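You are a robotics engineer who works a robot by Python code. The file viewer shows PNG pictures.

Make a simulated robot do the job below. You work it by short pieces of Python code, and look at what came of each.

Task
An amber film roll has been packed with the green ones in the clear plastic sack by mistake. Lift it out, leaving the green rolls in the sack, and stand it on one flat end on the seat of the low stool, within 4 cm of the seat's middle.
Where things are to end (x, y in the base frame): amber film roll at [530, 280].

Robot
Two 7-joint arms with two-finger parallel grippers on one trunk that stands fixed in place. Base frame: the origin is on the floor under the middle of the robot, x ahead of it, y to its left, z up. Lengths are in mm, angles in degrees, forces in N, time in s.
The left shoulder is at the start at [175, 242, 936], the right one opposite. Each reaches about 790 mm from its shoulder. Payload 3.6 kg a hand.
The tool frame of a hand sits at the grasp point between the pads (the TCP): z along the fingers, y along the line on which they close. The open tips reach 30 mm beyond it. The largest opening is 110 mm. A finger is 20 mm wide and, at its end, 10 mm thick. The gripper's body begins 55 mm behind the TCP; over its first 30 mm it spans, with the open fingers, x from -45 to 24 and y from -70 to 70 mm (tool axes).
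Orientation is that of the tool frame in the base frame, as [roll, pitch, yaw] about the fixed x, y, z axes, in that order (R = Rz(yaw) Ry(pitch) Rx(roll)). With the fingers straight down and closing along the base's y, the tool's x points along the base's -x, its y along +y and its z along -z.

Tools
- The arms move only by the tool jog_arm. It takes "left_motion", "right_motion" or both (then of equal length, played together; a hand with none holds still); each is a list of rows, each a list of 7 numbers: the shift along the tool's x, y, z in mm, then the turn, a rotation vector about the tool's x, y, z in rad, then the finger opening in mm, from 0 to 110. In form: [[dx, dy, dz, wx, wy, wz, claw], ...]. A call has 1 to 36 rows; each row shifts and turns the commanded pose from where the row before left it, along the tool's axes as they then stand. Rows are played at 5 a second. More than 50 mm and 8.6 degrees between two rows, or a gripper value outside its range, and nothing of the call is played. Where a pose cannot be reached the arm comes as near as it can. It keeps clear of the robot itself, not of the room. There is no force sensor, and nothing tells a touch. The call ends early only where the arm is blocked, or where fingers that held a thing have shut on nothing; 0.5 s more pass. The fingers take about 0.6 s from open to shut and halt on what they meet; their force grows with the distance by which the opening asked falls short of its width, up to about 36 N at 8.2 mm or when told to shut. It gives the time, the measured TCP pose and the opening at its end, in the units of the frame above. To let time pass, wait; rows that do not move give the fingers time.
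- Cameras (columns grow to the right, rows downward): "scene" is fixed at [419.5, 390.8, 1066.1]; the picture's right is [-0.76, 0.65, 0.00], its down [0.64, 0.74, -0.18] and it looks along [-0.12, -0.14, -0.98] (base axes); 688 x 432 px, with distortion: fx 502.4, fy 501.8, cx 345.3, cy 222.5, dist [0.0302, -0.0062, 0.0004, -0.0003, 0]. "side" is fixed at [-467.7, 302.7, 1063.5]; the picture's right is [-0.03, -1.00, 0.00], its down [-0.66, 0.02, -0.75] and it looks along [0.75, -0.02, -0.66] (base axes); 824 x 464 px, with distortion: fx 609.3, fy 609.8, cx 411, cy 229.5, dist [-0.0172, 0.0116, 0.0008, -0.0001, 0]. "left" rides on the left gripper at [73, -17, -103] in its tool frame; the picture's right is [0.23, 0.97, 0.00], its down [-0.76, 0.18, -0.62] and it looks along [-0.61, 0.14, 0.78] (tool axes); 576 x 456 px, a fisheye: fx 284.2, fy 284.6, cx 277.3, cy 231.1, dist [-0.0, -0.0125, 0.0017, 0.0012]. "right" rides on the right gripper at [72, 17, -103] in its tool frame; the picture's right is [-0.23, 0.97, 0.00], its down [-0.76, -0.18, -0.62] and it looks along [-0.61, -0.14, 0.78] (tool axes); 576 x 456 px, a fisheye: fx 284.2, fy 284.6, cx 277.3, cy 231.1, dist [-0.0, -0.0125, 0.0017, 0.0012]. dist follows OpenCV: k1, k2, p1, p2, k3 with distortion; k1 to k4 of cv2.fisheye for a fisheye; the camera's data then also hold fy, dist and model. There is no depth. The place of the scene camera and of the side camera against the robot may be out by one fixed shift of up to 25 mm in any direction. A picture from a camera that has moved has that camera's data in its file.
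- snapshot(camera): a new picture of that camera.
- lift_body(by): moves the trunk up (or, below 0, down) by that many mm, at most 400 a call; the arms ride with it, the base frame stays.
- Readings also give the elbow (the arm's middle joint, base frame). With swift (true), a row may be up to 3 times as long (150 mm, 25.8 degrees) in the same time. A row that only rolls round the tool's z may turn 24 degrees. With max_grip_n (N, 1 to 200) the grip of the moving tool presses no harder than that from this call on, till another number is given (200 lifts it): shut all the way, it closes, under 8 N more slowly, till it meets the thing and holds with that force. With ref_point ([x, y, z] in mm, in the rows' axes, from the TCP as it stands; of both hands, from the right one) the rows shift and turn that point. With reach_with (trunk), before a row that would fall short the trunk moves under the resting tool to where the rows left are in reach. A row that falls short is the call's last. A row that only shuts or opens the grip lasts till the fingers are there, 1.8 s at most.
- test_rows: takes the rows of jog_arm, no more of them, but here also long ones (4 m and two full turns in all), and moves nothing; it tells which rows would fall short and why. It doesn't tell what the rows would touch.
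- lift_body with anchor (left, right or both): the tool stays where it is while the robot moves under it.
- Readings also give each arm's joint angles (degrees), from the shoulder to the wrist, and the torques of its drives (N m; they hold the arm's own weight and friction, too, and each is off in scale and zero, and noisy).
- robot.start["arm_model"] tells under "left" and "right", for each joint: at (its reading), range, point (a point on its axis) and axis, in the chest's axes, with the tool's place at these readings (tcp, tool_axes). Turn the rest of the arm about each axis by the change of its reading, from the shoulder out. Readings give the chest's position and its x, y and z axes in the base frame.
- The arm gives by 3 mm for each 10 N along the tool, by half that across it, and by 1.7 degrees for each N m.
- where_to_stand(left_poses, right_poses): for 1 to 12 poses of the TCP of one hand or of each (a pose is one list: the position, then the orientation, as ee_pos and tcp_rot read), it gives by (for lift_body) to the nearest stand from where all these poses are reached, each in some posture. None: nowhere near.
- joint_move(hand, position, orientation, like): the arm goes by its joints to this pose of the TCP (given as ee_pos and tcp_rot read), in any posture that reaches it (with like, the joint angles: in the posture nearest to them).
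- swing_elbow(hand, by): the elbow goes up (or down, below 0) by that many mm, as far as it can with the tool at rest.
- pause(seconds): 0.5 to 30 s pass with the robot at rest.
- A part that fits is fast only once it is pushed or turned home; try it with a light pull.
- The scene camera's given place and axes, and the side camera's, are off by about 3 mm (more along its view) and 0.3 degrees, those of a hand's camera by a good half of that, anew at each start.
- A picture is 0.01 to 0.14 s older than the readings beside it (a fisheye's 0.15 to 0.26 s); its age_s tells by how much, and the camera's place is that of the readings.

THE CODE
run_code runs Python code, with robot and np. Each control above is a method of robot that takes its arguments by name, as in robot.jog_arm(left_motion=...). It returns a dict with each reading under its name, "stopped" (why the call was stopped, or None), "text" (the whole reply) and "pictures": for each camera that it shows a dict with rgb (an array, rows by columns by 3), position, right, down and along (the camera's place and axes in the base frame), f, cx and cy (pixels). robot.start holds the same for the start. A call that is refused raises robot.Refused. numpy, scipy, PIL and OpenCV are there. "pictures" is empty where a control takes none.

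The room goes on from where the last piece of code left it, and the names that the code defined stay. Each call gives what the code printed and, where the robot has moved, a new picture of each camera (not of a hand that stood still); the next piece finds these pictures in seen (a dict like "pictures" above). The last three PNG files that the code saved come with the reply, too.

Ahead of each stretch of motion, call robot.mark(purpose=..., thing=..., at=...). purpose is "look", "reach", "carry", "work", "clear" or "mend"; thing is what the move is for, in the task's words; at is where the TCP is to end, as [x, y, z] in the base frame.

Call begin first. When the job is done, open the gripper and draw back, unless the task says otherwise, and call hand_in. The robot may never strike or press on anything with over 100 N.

Request:
begin()

```text
The code runs in /workdir/runs/start0.
t: 0.0
left_ee_pos: [257.0, 490.3, 419.1]
left_tcp_rot: [-180.0, -0.1, 180.0]
left_width: 109.8
left_joint angles: [-18.3, 28.4, 25.0, 103.4, 64.0, -84.0, 8.9]
left_joint torques: [-1.31, 8.81, 3.37, 3.32, 0.05, -0.02, -0.08]
left_elbow: [6.2, 400.0, 724.4]
right_ee_pos: [406.0, 58.1, 468.4]
right_tcp_rot: [179.9, 0.1, 179.9]
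right_width: 110.0
right_joint angles: [89.0, -2.9, -116.8, 88.8, -141.2, 79.2, -98.3]
right_joint torques: [10.83, -3.13, 6.1, 2.41, 0.1, -0.01, -0.01]
right_elbow: [444.7, -200.8, 785.3]
trunk travel left (down, up): [-58.0, 705.0]
chest position: [158.0, 0.9, 944.1]
chest axes: [[0.8997, -0.0003, -0.4365], [0.0002, 1.0, -0.0002], [0.4365, 0.0001, 0.8997]]
at 0 s; pictures: scene, right, left, side
```

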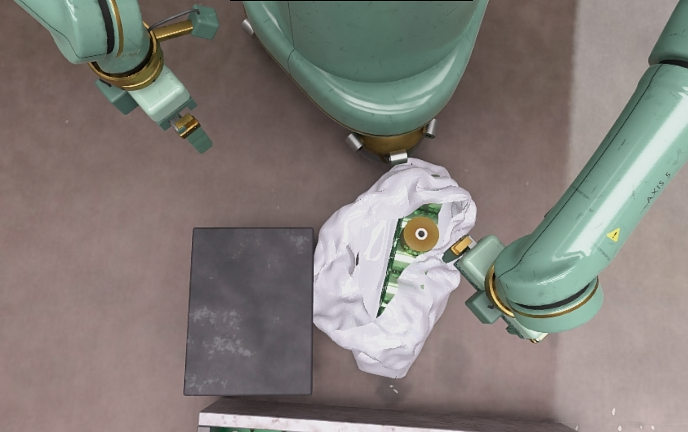

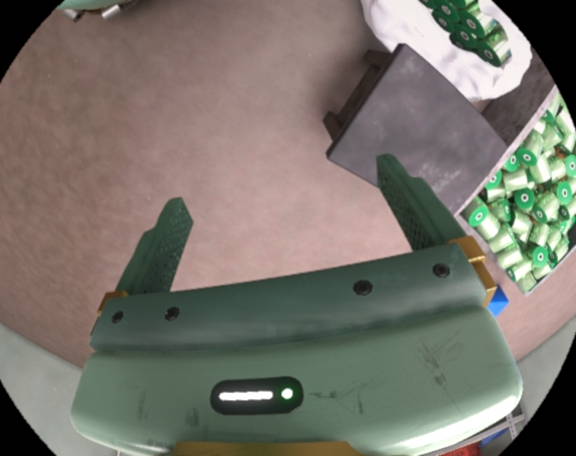

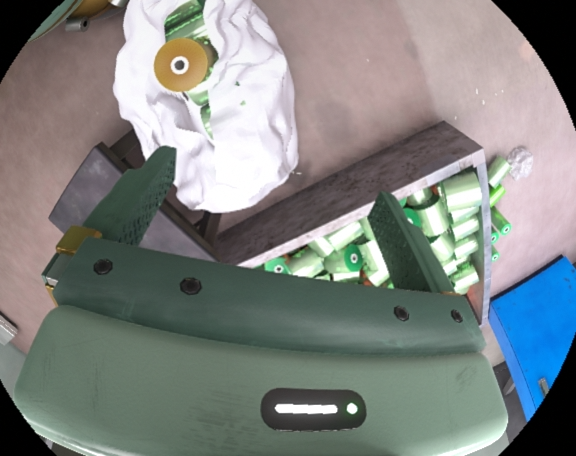

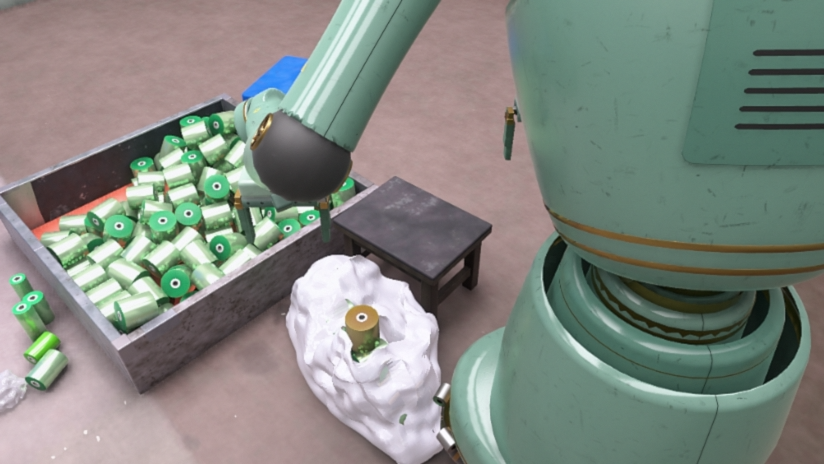

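```python
import cv2, json
from PIL import Image
S=robot.start
print(S.keys())
P=S['pictures']
for k,v in P.items():
    print(k,{a:(b if a!='rgb' else b.shape) for a,b in v.items()})
print(json.dumps(S['arm_model'],default=str))
def crop(p,box,s,name):
    im=Image.fromarray(np.asarray(p['rgb']).astype(np.uint8)).crop(box)
    im=im.resize((im.width*s,im.height*s),Image.BICUBIC); im.save(name)
crop(P['scene'],(340,160,500,330),6,'a.png')
crop(P['side'],(280,240,460,420),6,'b.png')
crop(P['left'],(110,0,290,170),6,'c.png')
```

```text
dict_keys(['stopped', 'text', 't', 'left_ee_pos', 'left_tcp_rot', 'left_width', 'left_joint angles', 'left_joint torques', 'left_elbow', 'right_ee_pos', 'right_tcp_rot', 'right_width', 'right_joint angles', 'right_joint torques', 'right_elbow', 'trunk travel left (down, up)', 'chest position', 'chest axes', 'pictures', 'arm_model'])
scene {'position': array([ 419.5,  390.8, 1066.1]), 'right': array([-0.7558,  0.6548,  0.    ]), 'down': array([ 0.644 ,  0.7434, -0.1808]), 'along': array([-0.1184, -0.1366, -0.9835]), 'f': 502.4, 'cx': 345.3, 'cy': 222.5, 'fy': 501.8, 'dist': array([ 0.0302, -0.0062,  0.0004, -0.0003,  0.    ]), 'model': 'radial', 'age_s': 0.05, 'rgb': (432, 688, 3)}
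right {'position': array([336.6,  75.9, 570.8]), 'right': array([ 0.231 ,  0.9729, -0.0015]), 'down': array([ 0.761 , -0.1797,  0.6235]), 'along': array([ 0.6063, -0.1452, -0.7819]), 'f': 284.2, 'cx': 277.3, 'cy': 231.1, 'fy': 284.6, 'dist': array([-0.    , -0.0125,  0.0017,  0.0012]), 'model': 'fisheye', 'age_s': 0.239, 'rgb': (456, 576, 3)}
left {'position': array([186.1, 471.7, 521.7]), 'right': array([-2.264e-01,  9.741e-01, -1.000e-04]), 'down': array([0.7623, 0.1773, 0.6224]), 'along': array([ 0.6063,  0.1408, -0.7827]), 'f': 284.2, 'cx': 277.3, 'cy': 231.1, 'fy': 284.6, 'dist': array([-0.    , -0.0125,  0.0017,  0.0012]), 'model': 'fisheye', 'age_s': 0.16, 'rgb': (456, 576, 3)}
side {'position': array([-467.7,  302.7, 1063.5]), 'right': array([-0.025 , -0.9997,  0.    ]), 'down': array([-0.6623,  0.0166, -0.749 ]), 'along': array([ 0.7488, -0.0188, -0.6625]), 'f': 609.3, 'cx': 411.0, 'cy': 229.5, 'fy': 609.8, 'dist': array([-0.0172,  0.0116,  0.0008, -0.0001,  0.    ]), 'model': 'radial', 'age_s': 0.093, 'rgb': (464, 824, 3)}
{"left": {"at": [-18.3, 28.45, 24.95, 103.36, 64.01, -84.04, 8.86], "range": [[-66.0, 170.0], [-23.0, 147.0], [-147.0, 147.0], [2.0, 144.0], [-164.0, 164.0], [-164.0, 164.0], [-172.0, 172.0]], "point": [[19.3, 173.5, 0.1], [19.3, 241.5, 0.1], [-6.5, 286.1, -78.0], [-39.8, 401.0, -263.1], [47.4, 440.1, -278.0], [235.9, 489.3, -258.0], [259.9, 489.2, -307.5]], "axis": [[0.0001, -1.0, -0.0002], [0.9496, 0.0001, -0.3134], [0.2756, -0.4765, 0.8349], [0.2653, -0.7971, -0.5425], [-0.9626, -0.2509, -0.1022], [-0.3382, -0.8555, 0.3921], [-0.4363, 0.0002, 0.8998]], "slides": [false, false, false, false, false, false, false], "tcp": [318.8, 489.2, -428.9], "tool_axes": [[-0.8998, -0.0001, -0.4363], [0.0, 1.0, -0.0003], [0.4363, -0.0002, -0.8998]]}, "right":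 {"at": [89.02, -2.89, -116.75, 88.81, -141.23, 79.24, -98.3], "range": [[-66.0, 170.0], [-23.0, 147.0], [-147.0, 147.0], [2.0, 144.0], [-164.0, 164.0], [-164.0, 164.0], [-172.0, 172.0]], "point": [[19.3, -173.9, 0.0], [19.3, -241.9, 0.0], [112.8, -237.2, -1.5], [329.4, -200.1, -18.2], [355.6, -116.9, -59.8], [349.4, 57.9, -147.8], [373.4, 57.9, -197.3]], "axis": [[0.0001, -1.0, -0.0002], [-0.0164, 0.0002, -0.9999], [0.9986, 0.0505, -0.0164], [-0.008, 0.4494, 0.8933], [-0.0317, 0.8928, -0.4494], [-0.5524, 0.1258, -0.824], [0.4365, -0.0004, -0.8997]], "slides": [false, false, false, false, false, false, false], "tcp": [432.3, 57.8, -318.8], "tool_axes": [[-0.8997, 0.0012, -0.4365], [0.0012, 1.0, 0.0001], [0.4365, -0.0004, -0.8997]]}}
at 0 s; pictures: a.png, b.png, c.png
```

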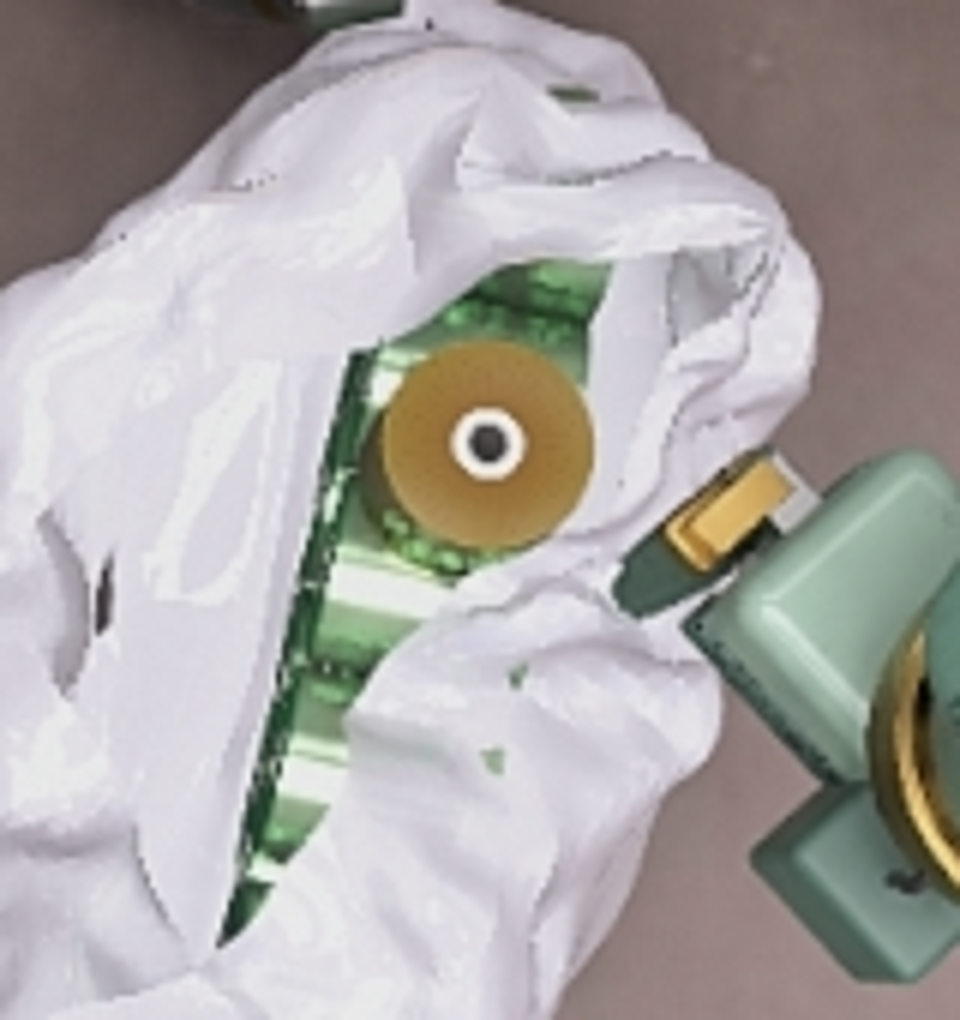

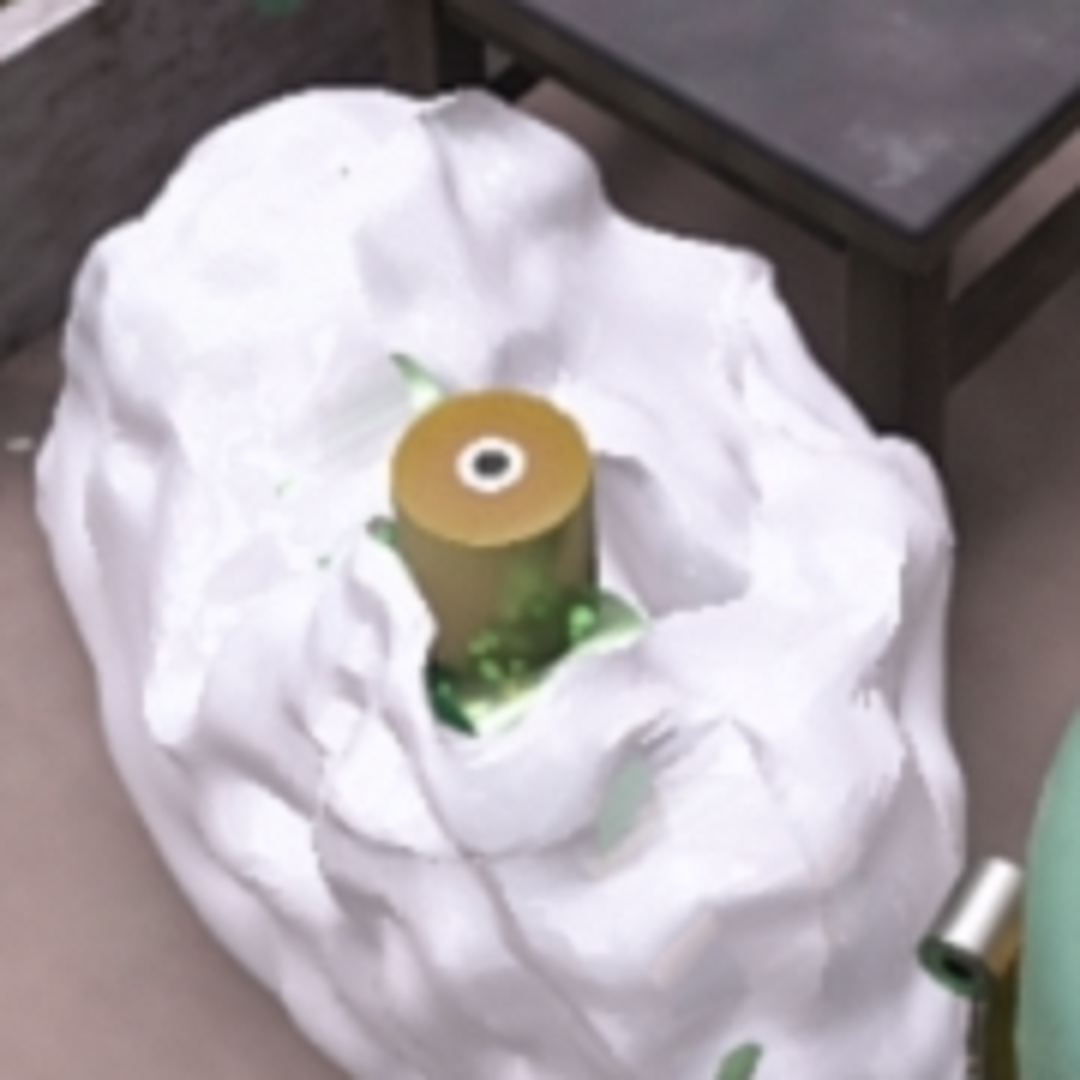

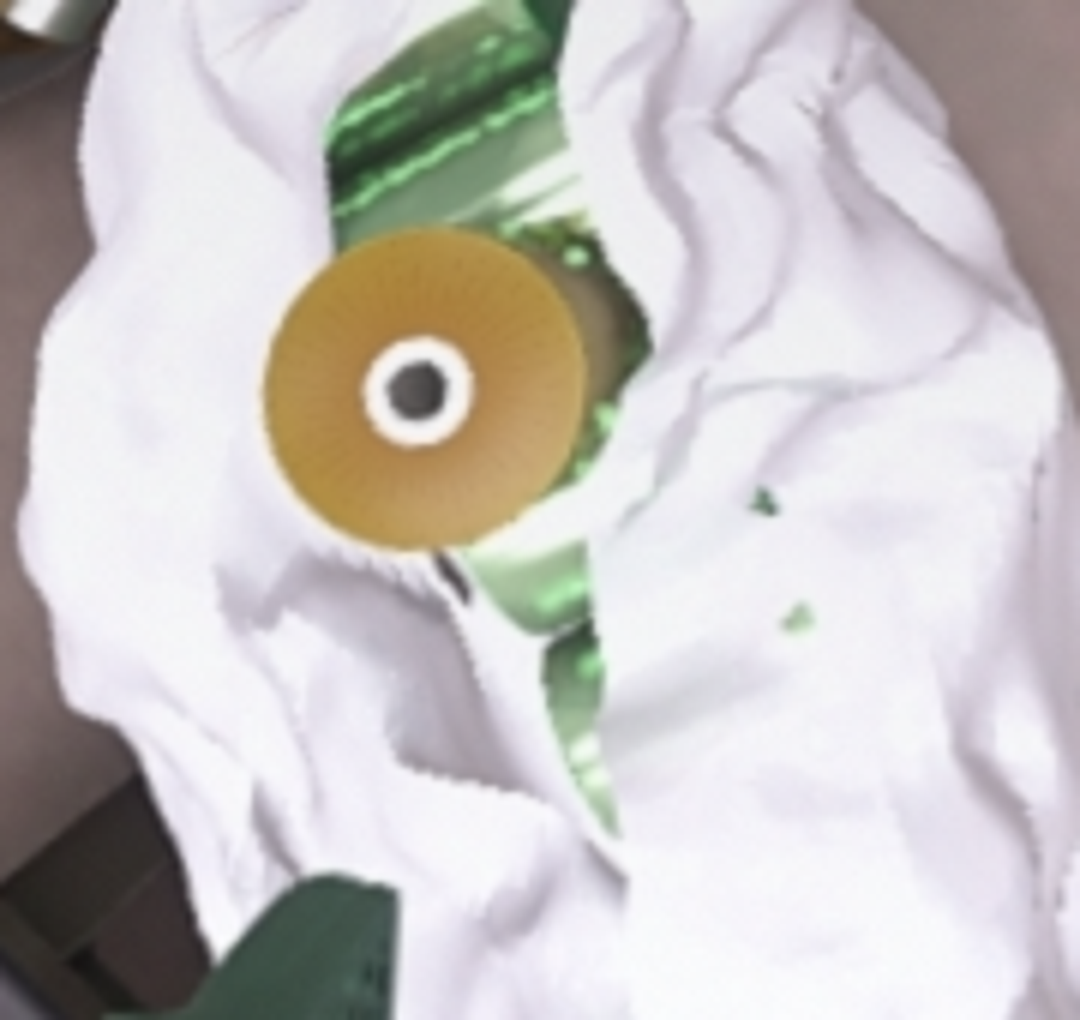

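```python
from scipy.spatial.transform import Rotation as Rot
from scipy.optimize import least_squares
def Km(p): return np.array([[p['f'],0,p['cx']],[0,p['fy'],p['cy']],[0,0,1.]])
def Rm(p): return np.array([p['right'],p['down'],p['along']],float).T
def ray(p,uv):
    uv=np.array(uv,float).reshape(1,1,2)
    if p['model']=='fisheye': n=cv2.fisheye.undistortPoints(uv,Km(p),np.array(p['dist'],float))
    else: n=cv2.undistortPoints(uv,Km(p),np.array(p['dist'],float))
    d=Rm(p)@np.array([*n.ravel(),1]); return np.array(p['position'],float),d/np.linalg.norm(d)
def proj(p,X,sh=0):
    X=np.atleast_2d(np.array(X,float)); c=(X-p['position']-sh)@Rm(p)
    if p['model']=='fisheye': uv,_=cv2.fisheye.projectPoints(c.reshape(-1,1,3),np.zeros(3),np.zeros(3),Km(p),np.array(p['dist'],float))
    else: uv,_=cv2.projectPoints(c,np.zeros(3),np.zeros(3),Km(p),np.array(p['dist'],float))
    return uv.reshape(-1,2)
def tri(rs):
    A=sum(np.eye(3)-np.outer(d,d) for o,d in rs); b=sum((np.eye(3)-np.outer(d,d))@o for o,d in rs)
    X=np.linalg.solve(A,b); return X,[round(float(np.linalg.norm(np.cross(X-o,d))),1) for o,d in rs]
def atz(r,z): o,d=r; return o+d*(z-o[2])/d[2]
def cc(box,s,uv): return (box[0]+(uv[0]+.5)/s-.5, box[1]+(uv[1]+.5)/s-.5)
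top={'scene':cc((340,160),6,(488,442)),'side':cc((280,240),6,(491,463)),'left':cc((110,0),6,(417,390))}
print(top)
R_={k:ray(P[k],v) for k,v in top.items()}
print(tri(list(R_.values())))
for a,b in [('scene','side'),('scene','left'),('side','left')]: print(a,b,tri([R_[a],R_[b]]))
crop(P['scene'],(160,210,340,410),5,'a.png')
crop(P['side'],(320,160,510,320),6,'b.png')
crop(P['right'],(310,0,540,230),5,'c.png')
```

```text
{'scene': (420.9166666666667, 233.25), 'side': (361.4166666666667, 316.75), 'left': (179.08333333333331, 64.58333333333333)}
(array([232.67902538, 374.84949546, 234.18045164]), [3.9, 5.5, 8.8])
scene side (array([236.30656047, 372.28257952, 237.59861436]), [0.1, 0.1])
scene left (array([229.44243007, 371.65890813, 205.74024395]), [0.3, 0.3])
side left (array([227.93212771, 377.2222195 , 241.77622712]), [6.5, 6.5])
at 0 s; pictures: a.png, b.png, c.png
```

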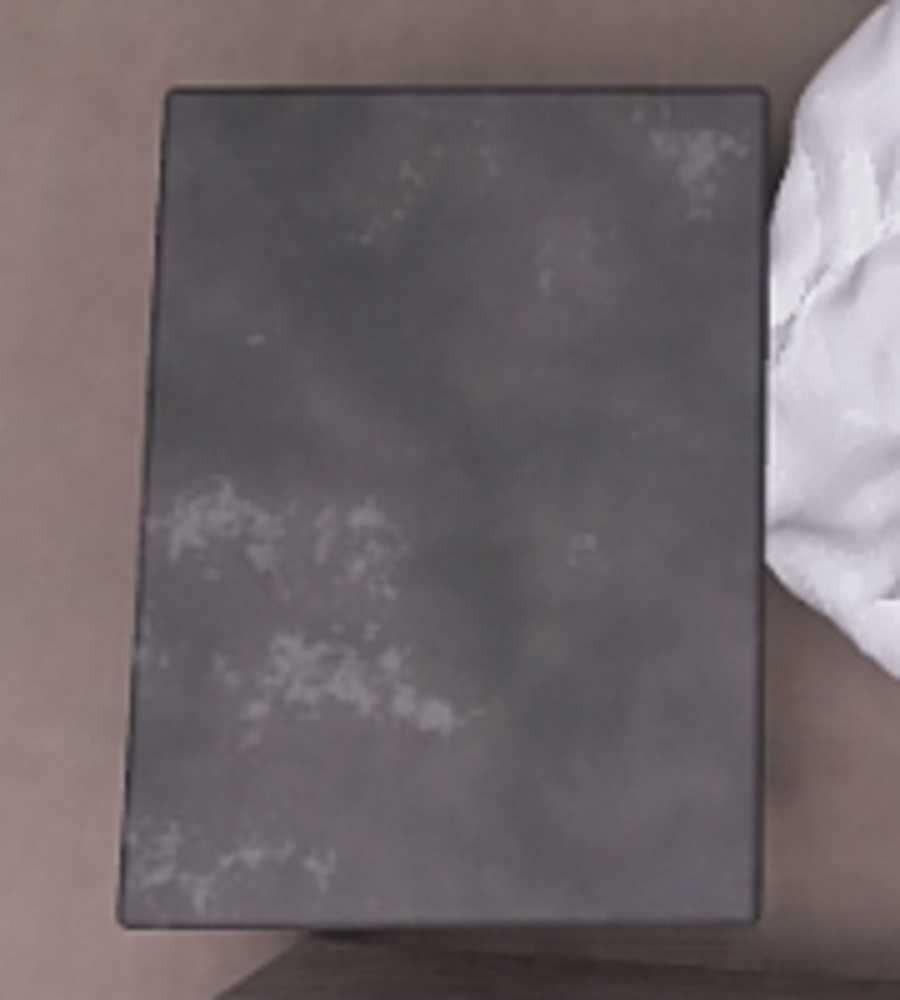

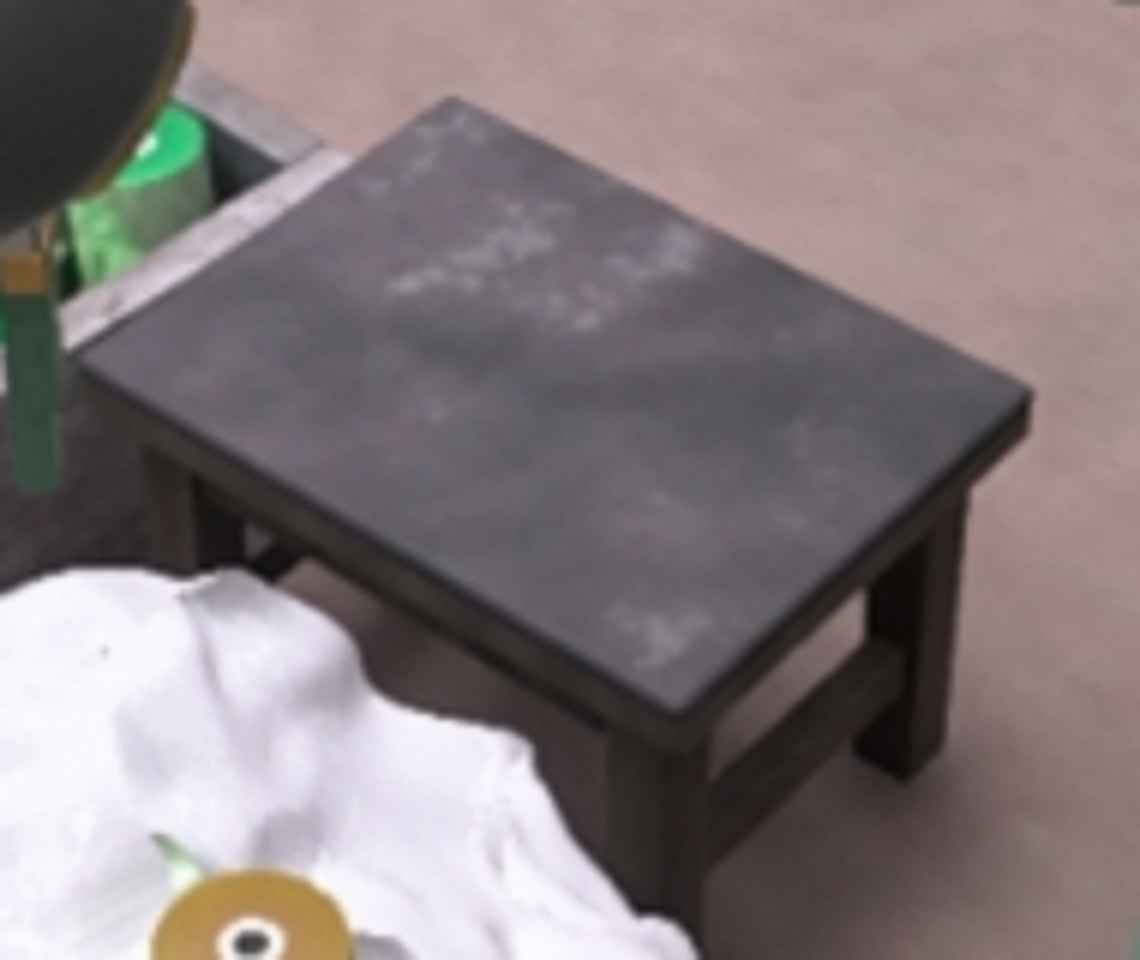

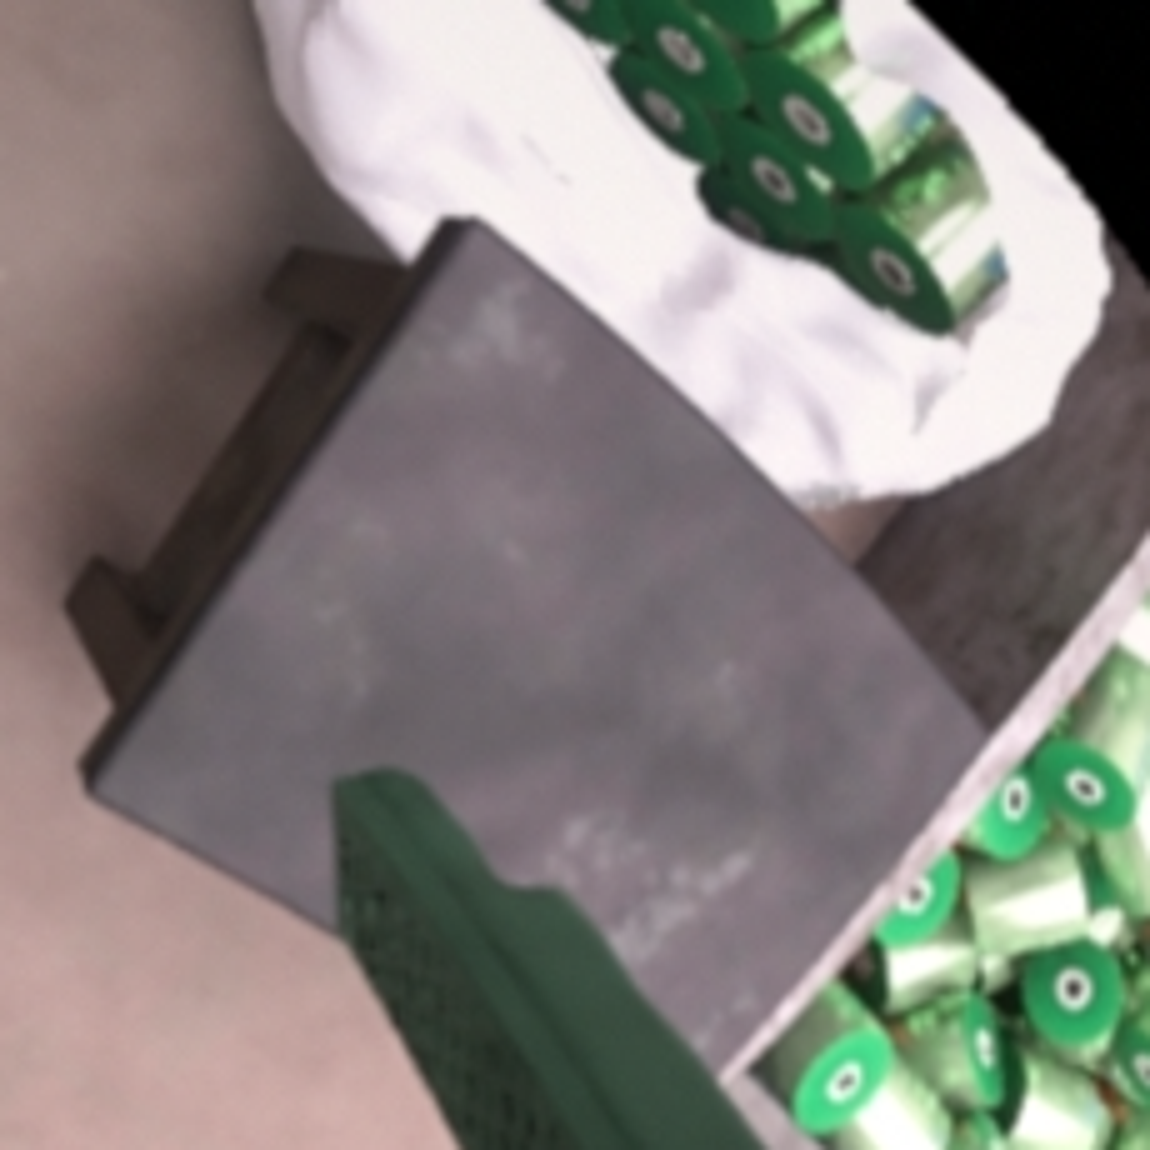

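```python
crop(P['left'],(30,120,190,270),6,'a.png')
from PIL import ImageDraw
def pose(r,h): return np.array(r[h+'_ee_pos'],float),Rot.from_euler('xyz',r[h+'_tcp_rot'],degrees=True).as_matrix()
def over(p,pts,box,s,name,sh=0,lines=()):
    im=Image.fromarray(np.asarray(p['rgb']).astype(np.uint8)).crop(box)
    im=im.resize((im.width*s,im.height*s),Image.BICUBIC); d=ImageDraw.Draw(im)
    f=lambda uv:[((u-box[0]+.5)*s-.5,(v-box[1]+.5)*s-.5) for u,v in uv]
    if len(pts):
      for x,y in f(proj(p,pts,sh)): d.ellipse((x-2.5,y-2.5,x+2.5,y+2.5),fill='red')
    for L in lines: d.line(f(proj(p,L,sh)),fill='blue',width=1)
    im.save(name)
pts=[]
for h in('left','right'):
    t,R=pose(S,h)
    for sy in(-1,1):
        for x in(-10,10):
            for y in(55,65): pts.append(t+R@np.array([x,sy*y,30]))
over(P['scene'],pts,(160,90,500,290),4,'b.png')
over(P['side'],pts,(220,90,540,260),4,'c.png')
```

```text
at 0 s; pictures: a.png, b.png, c.png
```

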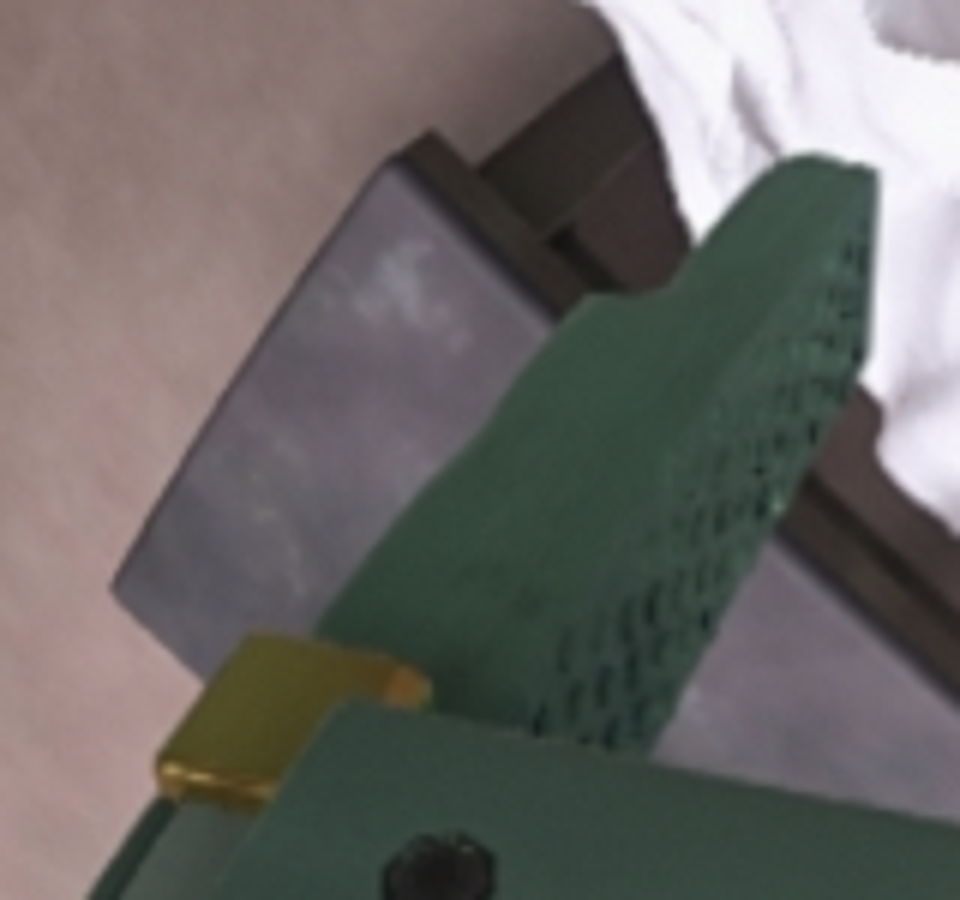

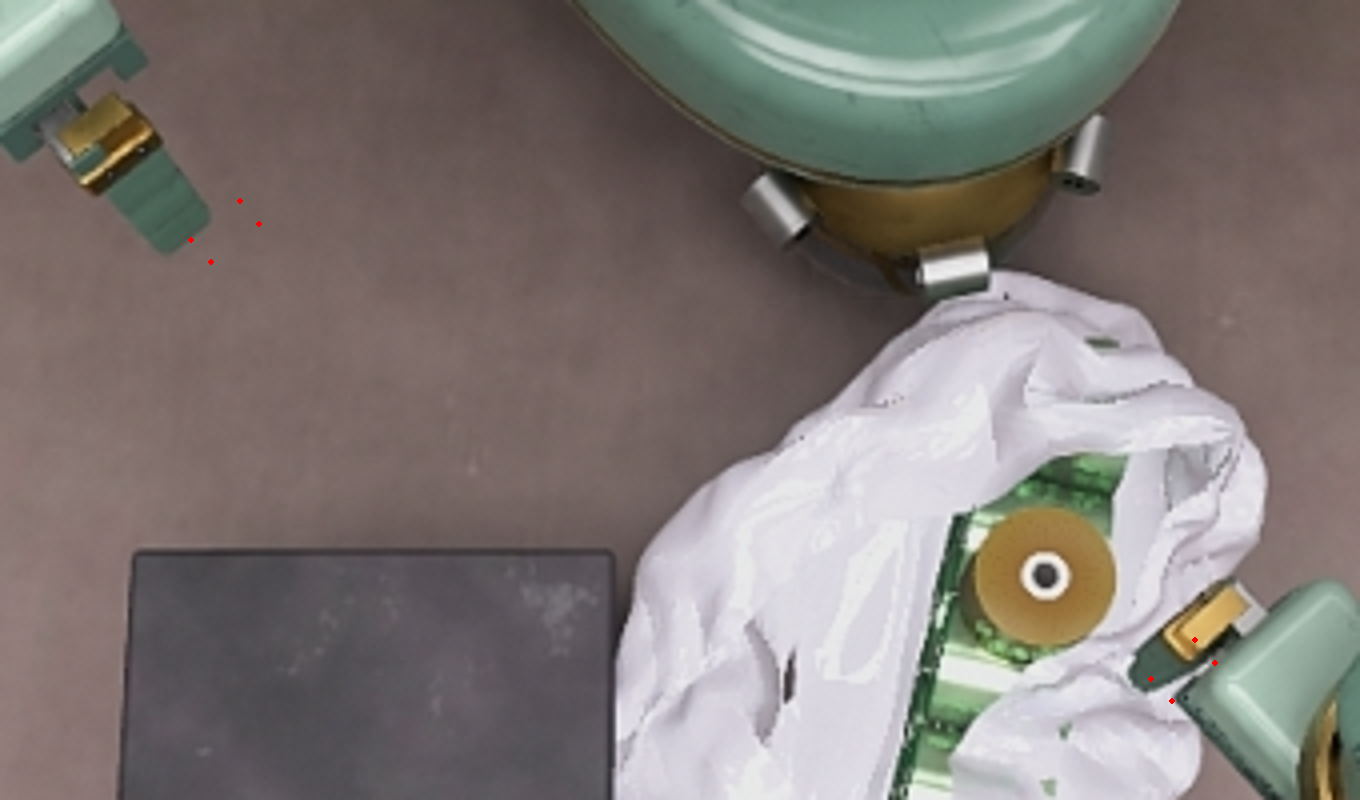

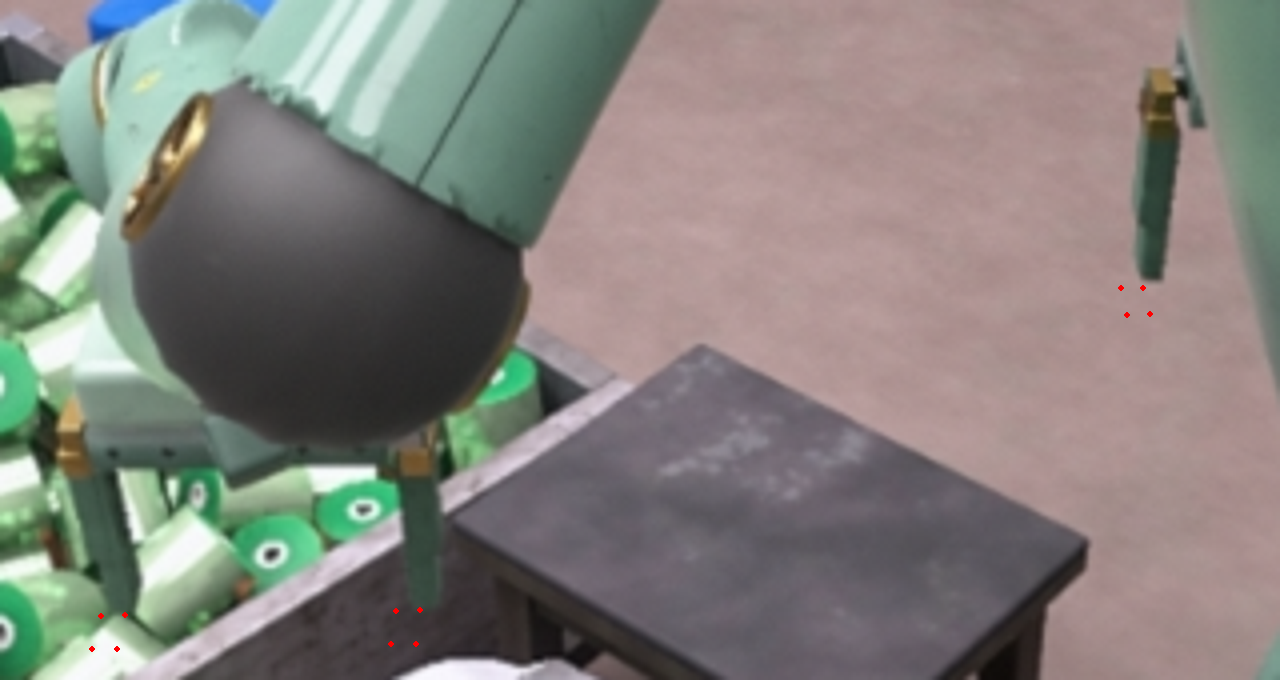

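```python
obs=[]
for k,v in top.items(): obs.append((k,'T',v,0.5))
for n,uv in dict(A=(770,87),B=(166,87),C=(115,928),D=(762,926)).items(): obs.append(('scene',n,cc((160,210),5,uv),0.7))
for n,uv in dict(A=(680,722),B=(1036,392),C=(452,93),D=(68,362)).items(): obs.append(('side',n,cc((320,160),6,uv),0.7))
for n,uv in dict(A=(474,216),B=(88,794)).items(): obs.append(('right',n,cc((310,0),5,uv),0.8))
for n,uv in dict(A=(392,155),B=(108,590)).items(): obs.append(('left',n,cc((30,120),6,uv),0.8))
tl,Rl=pose(S,'left'); tr,Rr=pose(S,'right')
known=[('scene',tr+Rr@[0,65,30],cc((160,90),4,(190,238)),1.5),
('scene',tl+Rl@[-10,-60,30],cc((160,90),4,(1137,683)),1.5),
('side',tr+Rr@[10,60,30],cc((220,90),4,(1151,280)),1.2),
('side',tl+Rl@[10,-60,30],cc((220,90),4,(424,607)),1.2),
('side',tl+Rl@[10,60,30],cc((220,90),4,(124,612)),1.2)]
names=['T','A','B','C','D']; cams=['scene','side','left','right']
def adj(p,d,sh):
    q=dict(p); Rn=Rot.from_rotvec(np.radians(d[3:])).as_matrix()@Rm(p)
    q['position']=p['position']+d[:3]+sh; q['right'],q['down'],q['along']=Rn.T; return q
def unpack(x):
    sh=x[:3]; C={c:adj(P[c],x[3+6*i:9+6*i],sh if i<2 else 0) for i,c in enumerate(cams)}
    X={n:x[27+3*i:30+3*i] for i,n in enumerate(names)}; return sh,C,X
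def res(x):
    sh,C,X=unpack(x); r=list(sh/15)
    for i in range(4):
        s=(2,.2) if i<2 else (1.2,.12)
        r+=list(x[3+6*i:6+6*i]/s[0])+list(x[6+6*i:9+6*i]/s[1])
    for c,n,uv,s in obs: r+=list((proj(C[c],X[n])[0]-uv)/s)
    for c,Y,uv,s in known: r+=list((proj(C[c],Y)[0]-uv)/s)
    z=[X[n][2] for n in 'ABCD']; r+=list((np.array(z)-np.mean(z))/0.5)
    return np.array(r)
x0=np.r_[np.zeros(27),[232,375,230],[380,250,180],[530,100,180],[700,300,180],[550,450,180]]
f=least_squares(res,x0); sh,C,X=unpack(f.x)
np.set_printoptions(precision=2,suppress=True)
print(sh,X,f.cost); print(f.fun)
cov=np.linalg.inv(f.jac.T@f.jac); print(np.sqrt(np.diag(cov))[27:])
print('mid',np.mean([X[n] for n in 'ABCD'],0),[np.linalg.norm(X[a]-X[b]) for a,b in('AB','BC','CD','DA')])
T=X['T']
for c,box,s,e in [('scene',(340,160),6,[(383,442),(595,442),(488,339),(488,548)]),('left',(110,0),6,[(263,395),(585,385),(430,226),(410,551)]),('side',(280,240),6,[(391,468),(592,462),(491,389),(491,546)])]:
    print(c,[ (atz(ray(C[c],cc(box,s,uv)),T[2])-T, round(np.linalg.norm(atz(ray(C[c],cc(box,s,uv)),T[2])-T),1)) for uv in e])
def circ(c,r): a=np.linspace(0,2*np.pi,60); return np.array(c)+np.c_[r*np.cos(a),r*np.sin(a),0*a]
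L=[circ(T-[0,0,h],30) for h in(0,40,80)]
over(C['scene'],[],(380,195,460,275),12,'a.png',lines=L)
over(C['side'],[],(320,290,410,380),12,'b.png',lines=L)
over(C['left'],[],(130,10,250,130),9,'c.png',lines=L)
```

```text
[-9.41  6.96 -8.46] {'T': array([228.52, 379.31, 224.17]), 'A': array([356.51, 245.09, 183.4 ]), 'B': array([515.62, 107.12, 183.75]), 'C': array([701.57, 319.16, 183.61]), 'D': array([540.13, 459.78, 183.62])} 12.153776234743074
[-0.63  0.46 -0.56  0.2  -0.   -0.02  0.   -0.83 -0.36 -0.28  0.06 -0.05
 -0.29  0.33  0.17  0.95  0.74 -0.38  0.73 -0.25  0.67 -2.03 -0.14  0.07
 -0.05  1.39  0.38  0.27 -0.1   0.15  0.15 -0.01  0.24 -1.19  0.2   0.38
  0.39 -0.22 -0.1  -0.08  0.07  0.09 -1.12  0.48  0.   -0.31  0.25  0.
  0.22  0.55 -2.01 -0.74  0.08  0.08  0.3   1.16 -0.12  1.03 -0.82 -0.05
  0.32  0.38  0.54 -0.68  0.22 -0.43  0.18 -0.4   0.31  0.04  0.05]
[0.99 0.91 2.02 1.15 1.03 1.92 1.57 1.26 1.97 2.28 1.44 2.01 1.79 1.42
 1.99]
mid [528.46 282.79 183.6 ] [np.float64(210.59318013923954), np.float64(282.0221744082881), np.float64(214.09957974150495), np.float64(282.51073094366564)]
scene [(array([ 22.36, -19.28,  -0.  ]), np.float64(29.5)), (array([-22.33,  19.54,  -0.  ]), np.float64(29.7)), (array([-19.65, -21.71,  -0.  ]), np.float64(29.3)), (array([20.41, 21.96, -0.  ]), np.float64(30.0))]
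left [(array([  3.05, -29.06,  -0.  ]), np.float64(29.2)), (array([-4.37, 29.66, -0.  ]), np.float64(30.0)), (array([-29.86,  -2.22,  -0.  ]), np.float64(29.9)), (array([29.53,  2.43, -0.  ]), np.float64(29.6))]
side [(array([-1.02, 29.46, -0.  ]), np.float64(29.5)), (array([ -0.1 , -29.71,  -0.  ]), np.float64(29.7)), (array([29.13,  1.12, -0.  ]), np.float64(29.2)), (array([-30.9 ,  -1.05,  -0.  ]), np.float64(30.9))]
at 0 s; pictures: a.png, b.png, c.png
```

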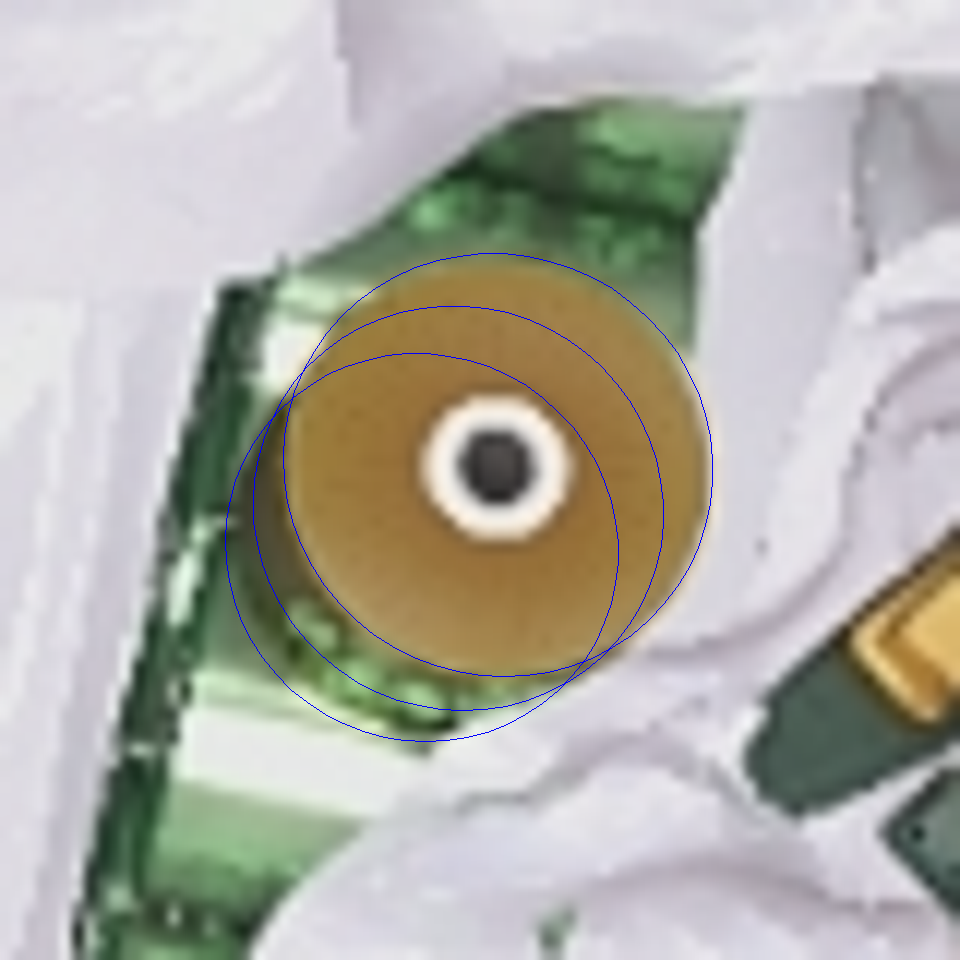

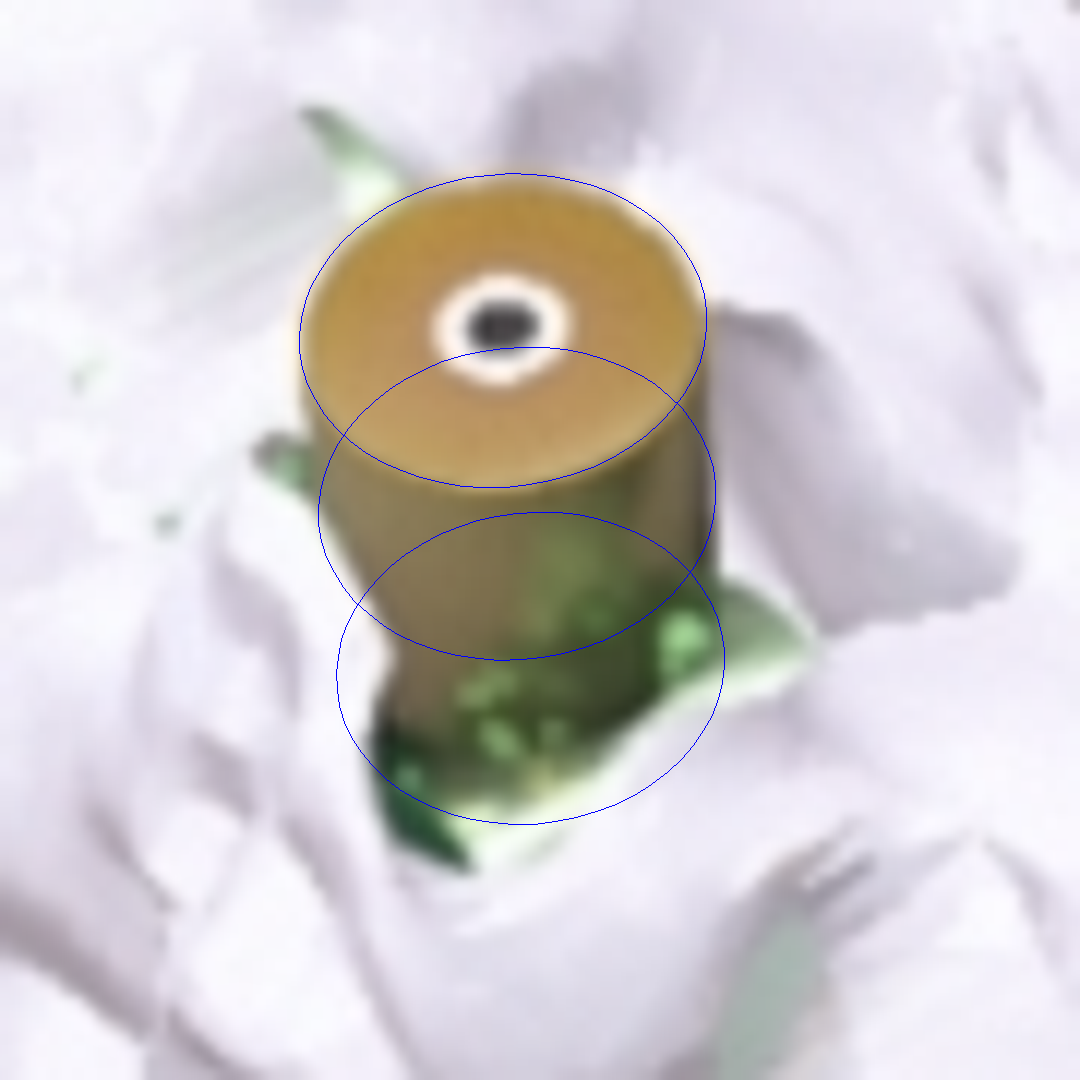

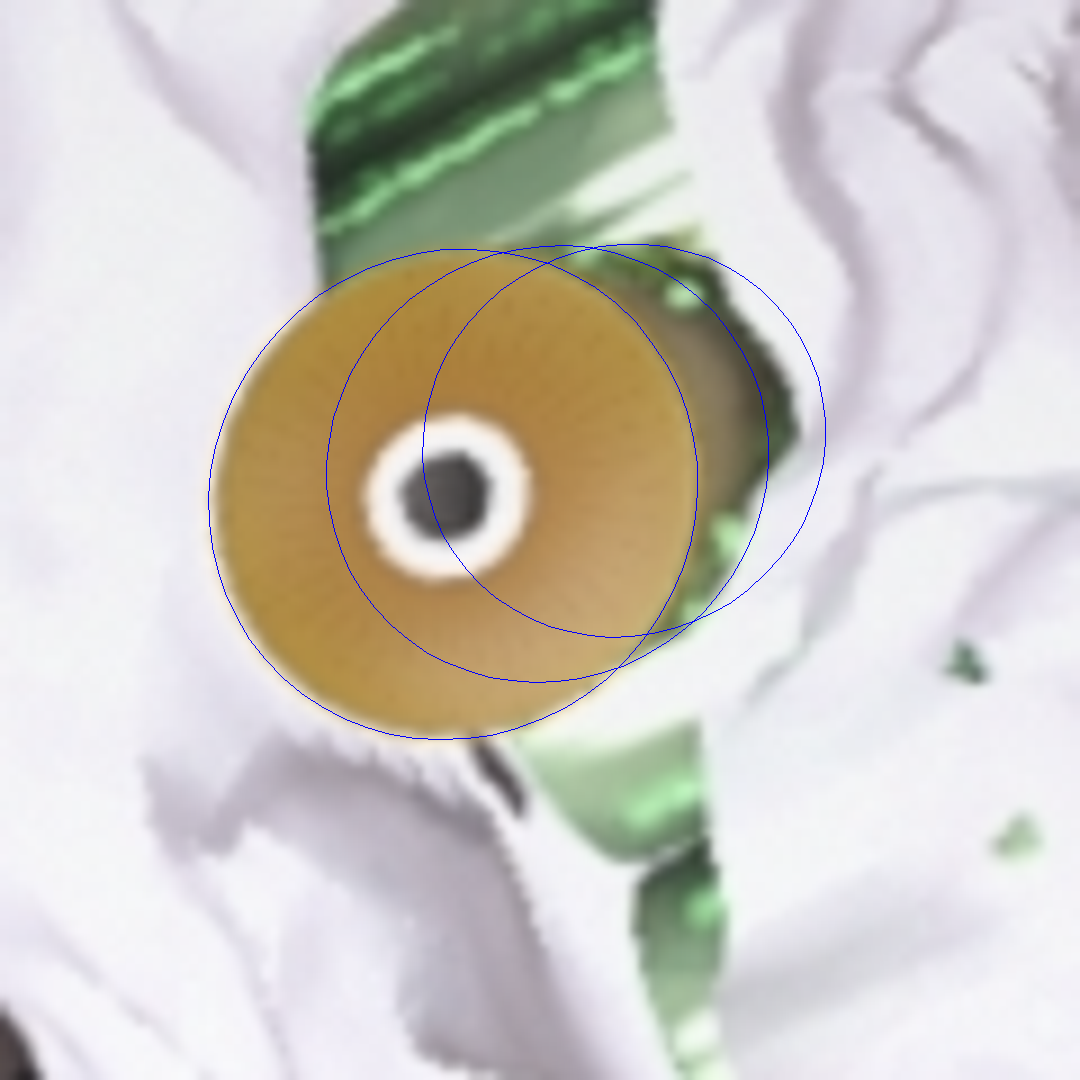

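```python
lipL=[cc((130,10),9,u) for u in [(660,20),(670,120),(700,230),(760,330),(800,420),(760,500),(720,590)]]
lipL2=[cc((130,10),9,u) for u in [(400,0),(340,55),(305,110),(312,200),(325,285)]]
def over2(p,box,s,name,groups):
    im=Image.fromarray(np.asarray(p['rgb']).astype(np.uint8)).crop(box)
    im=im.resize((im.width*s,im.height*s),Image.BICUBIC)
    a=(np.asarray(im)/255.)**2.2; im=Image.fromarray((a*255).astype(np.uint8)); d=ImageDraw.Draw(im)
    f=lambda uv:[((u-box[0]+.5)*s-.5,(v-box[1]+.5)*s-.5) for u,v in uv]
    for L,col in groups: d.line(f(proj(p,L)),fill=col,width=2)
    im.save(name)
G=[]
for z,col in((150,'blue'),(175,'red'),(200,'orange')):
    for l in(lipL,lipL2):
        L=np.array([atz(ray(C['left'],u),z) for u in l]); G.append((L,col))
        if z==175: print(L-T*[1,1,0])
over2(C['scene'],(370,180,480,290),9,'a.png',G)
over2(C['side'],(310,285,420,395),9,'b.png',G)
def eul(yaw): return [180,0,180+yaw]
for yaw in(0,-30,-65):
    print(yaw,robot.where_to_stand(left_poses=[[228,379,214]+eul(yaw),[530,280,255]+eul(yaw),[530,280,300]+eul(yaw)])['text'])
```

```text
[[-62.11   2.38 175.  ]
 [-48.35   6.4  175.  ]
 [-33.64  13.19 175.  ]
 [-20.95  23.58 175.  ]
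 [ -9.41  31.06 175.  ]
 [  2.28  27.72 175.  ]
 [ 15.44  24.45 175.  ]]
[[-62.65 -33.34 175.  ]
 [-54.48 -40.38 175.  ]
 [-46.44 -44.02 175.  ]
 [-33.64 -40.88 175.  ]
 [-21.66 -37.11 175.  ]]
0 by: None
-30 by: None
-65 by: None
at 0 s; pictures: scene, side, a.png, b.png
```

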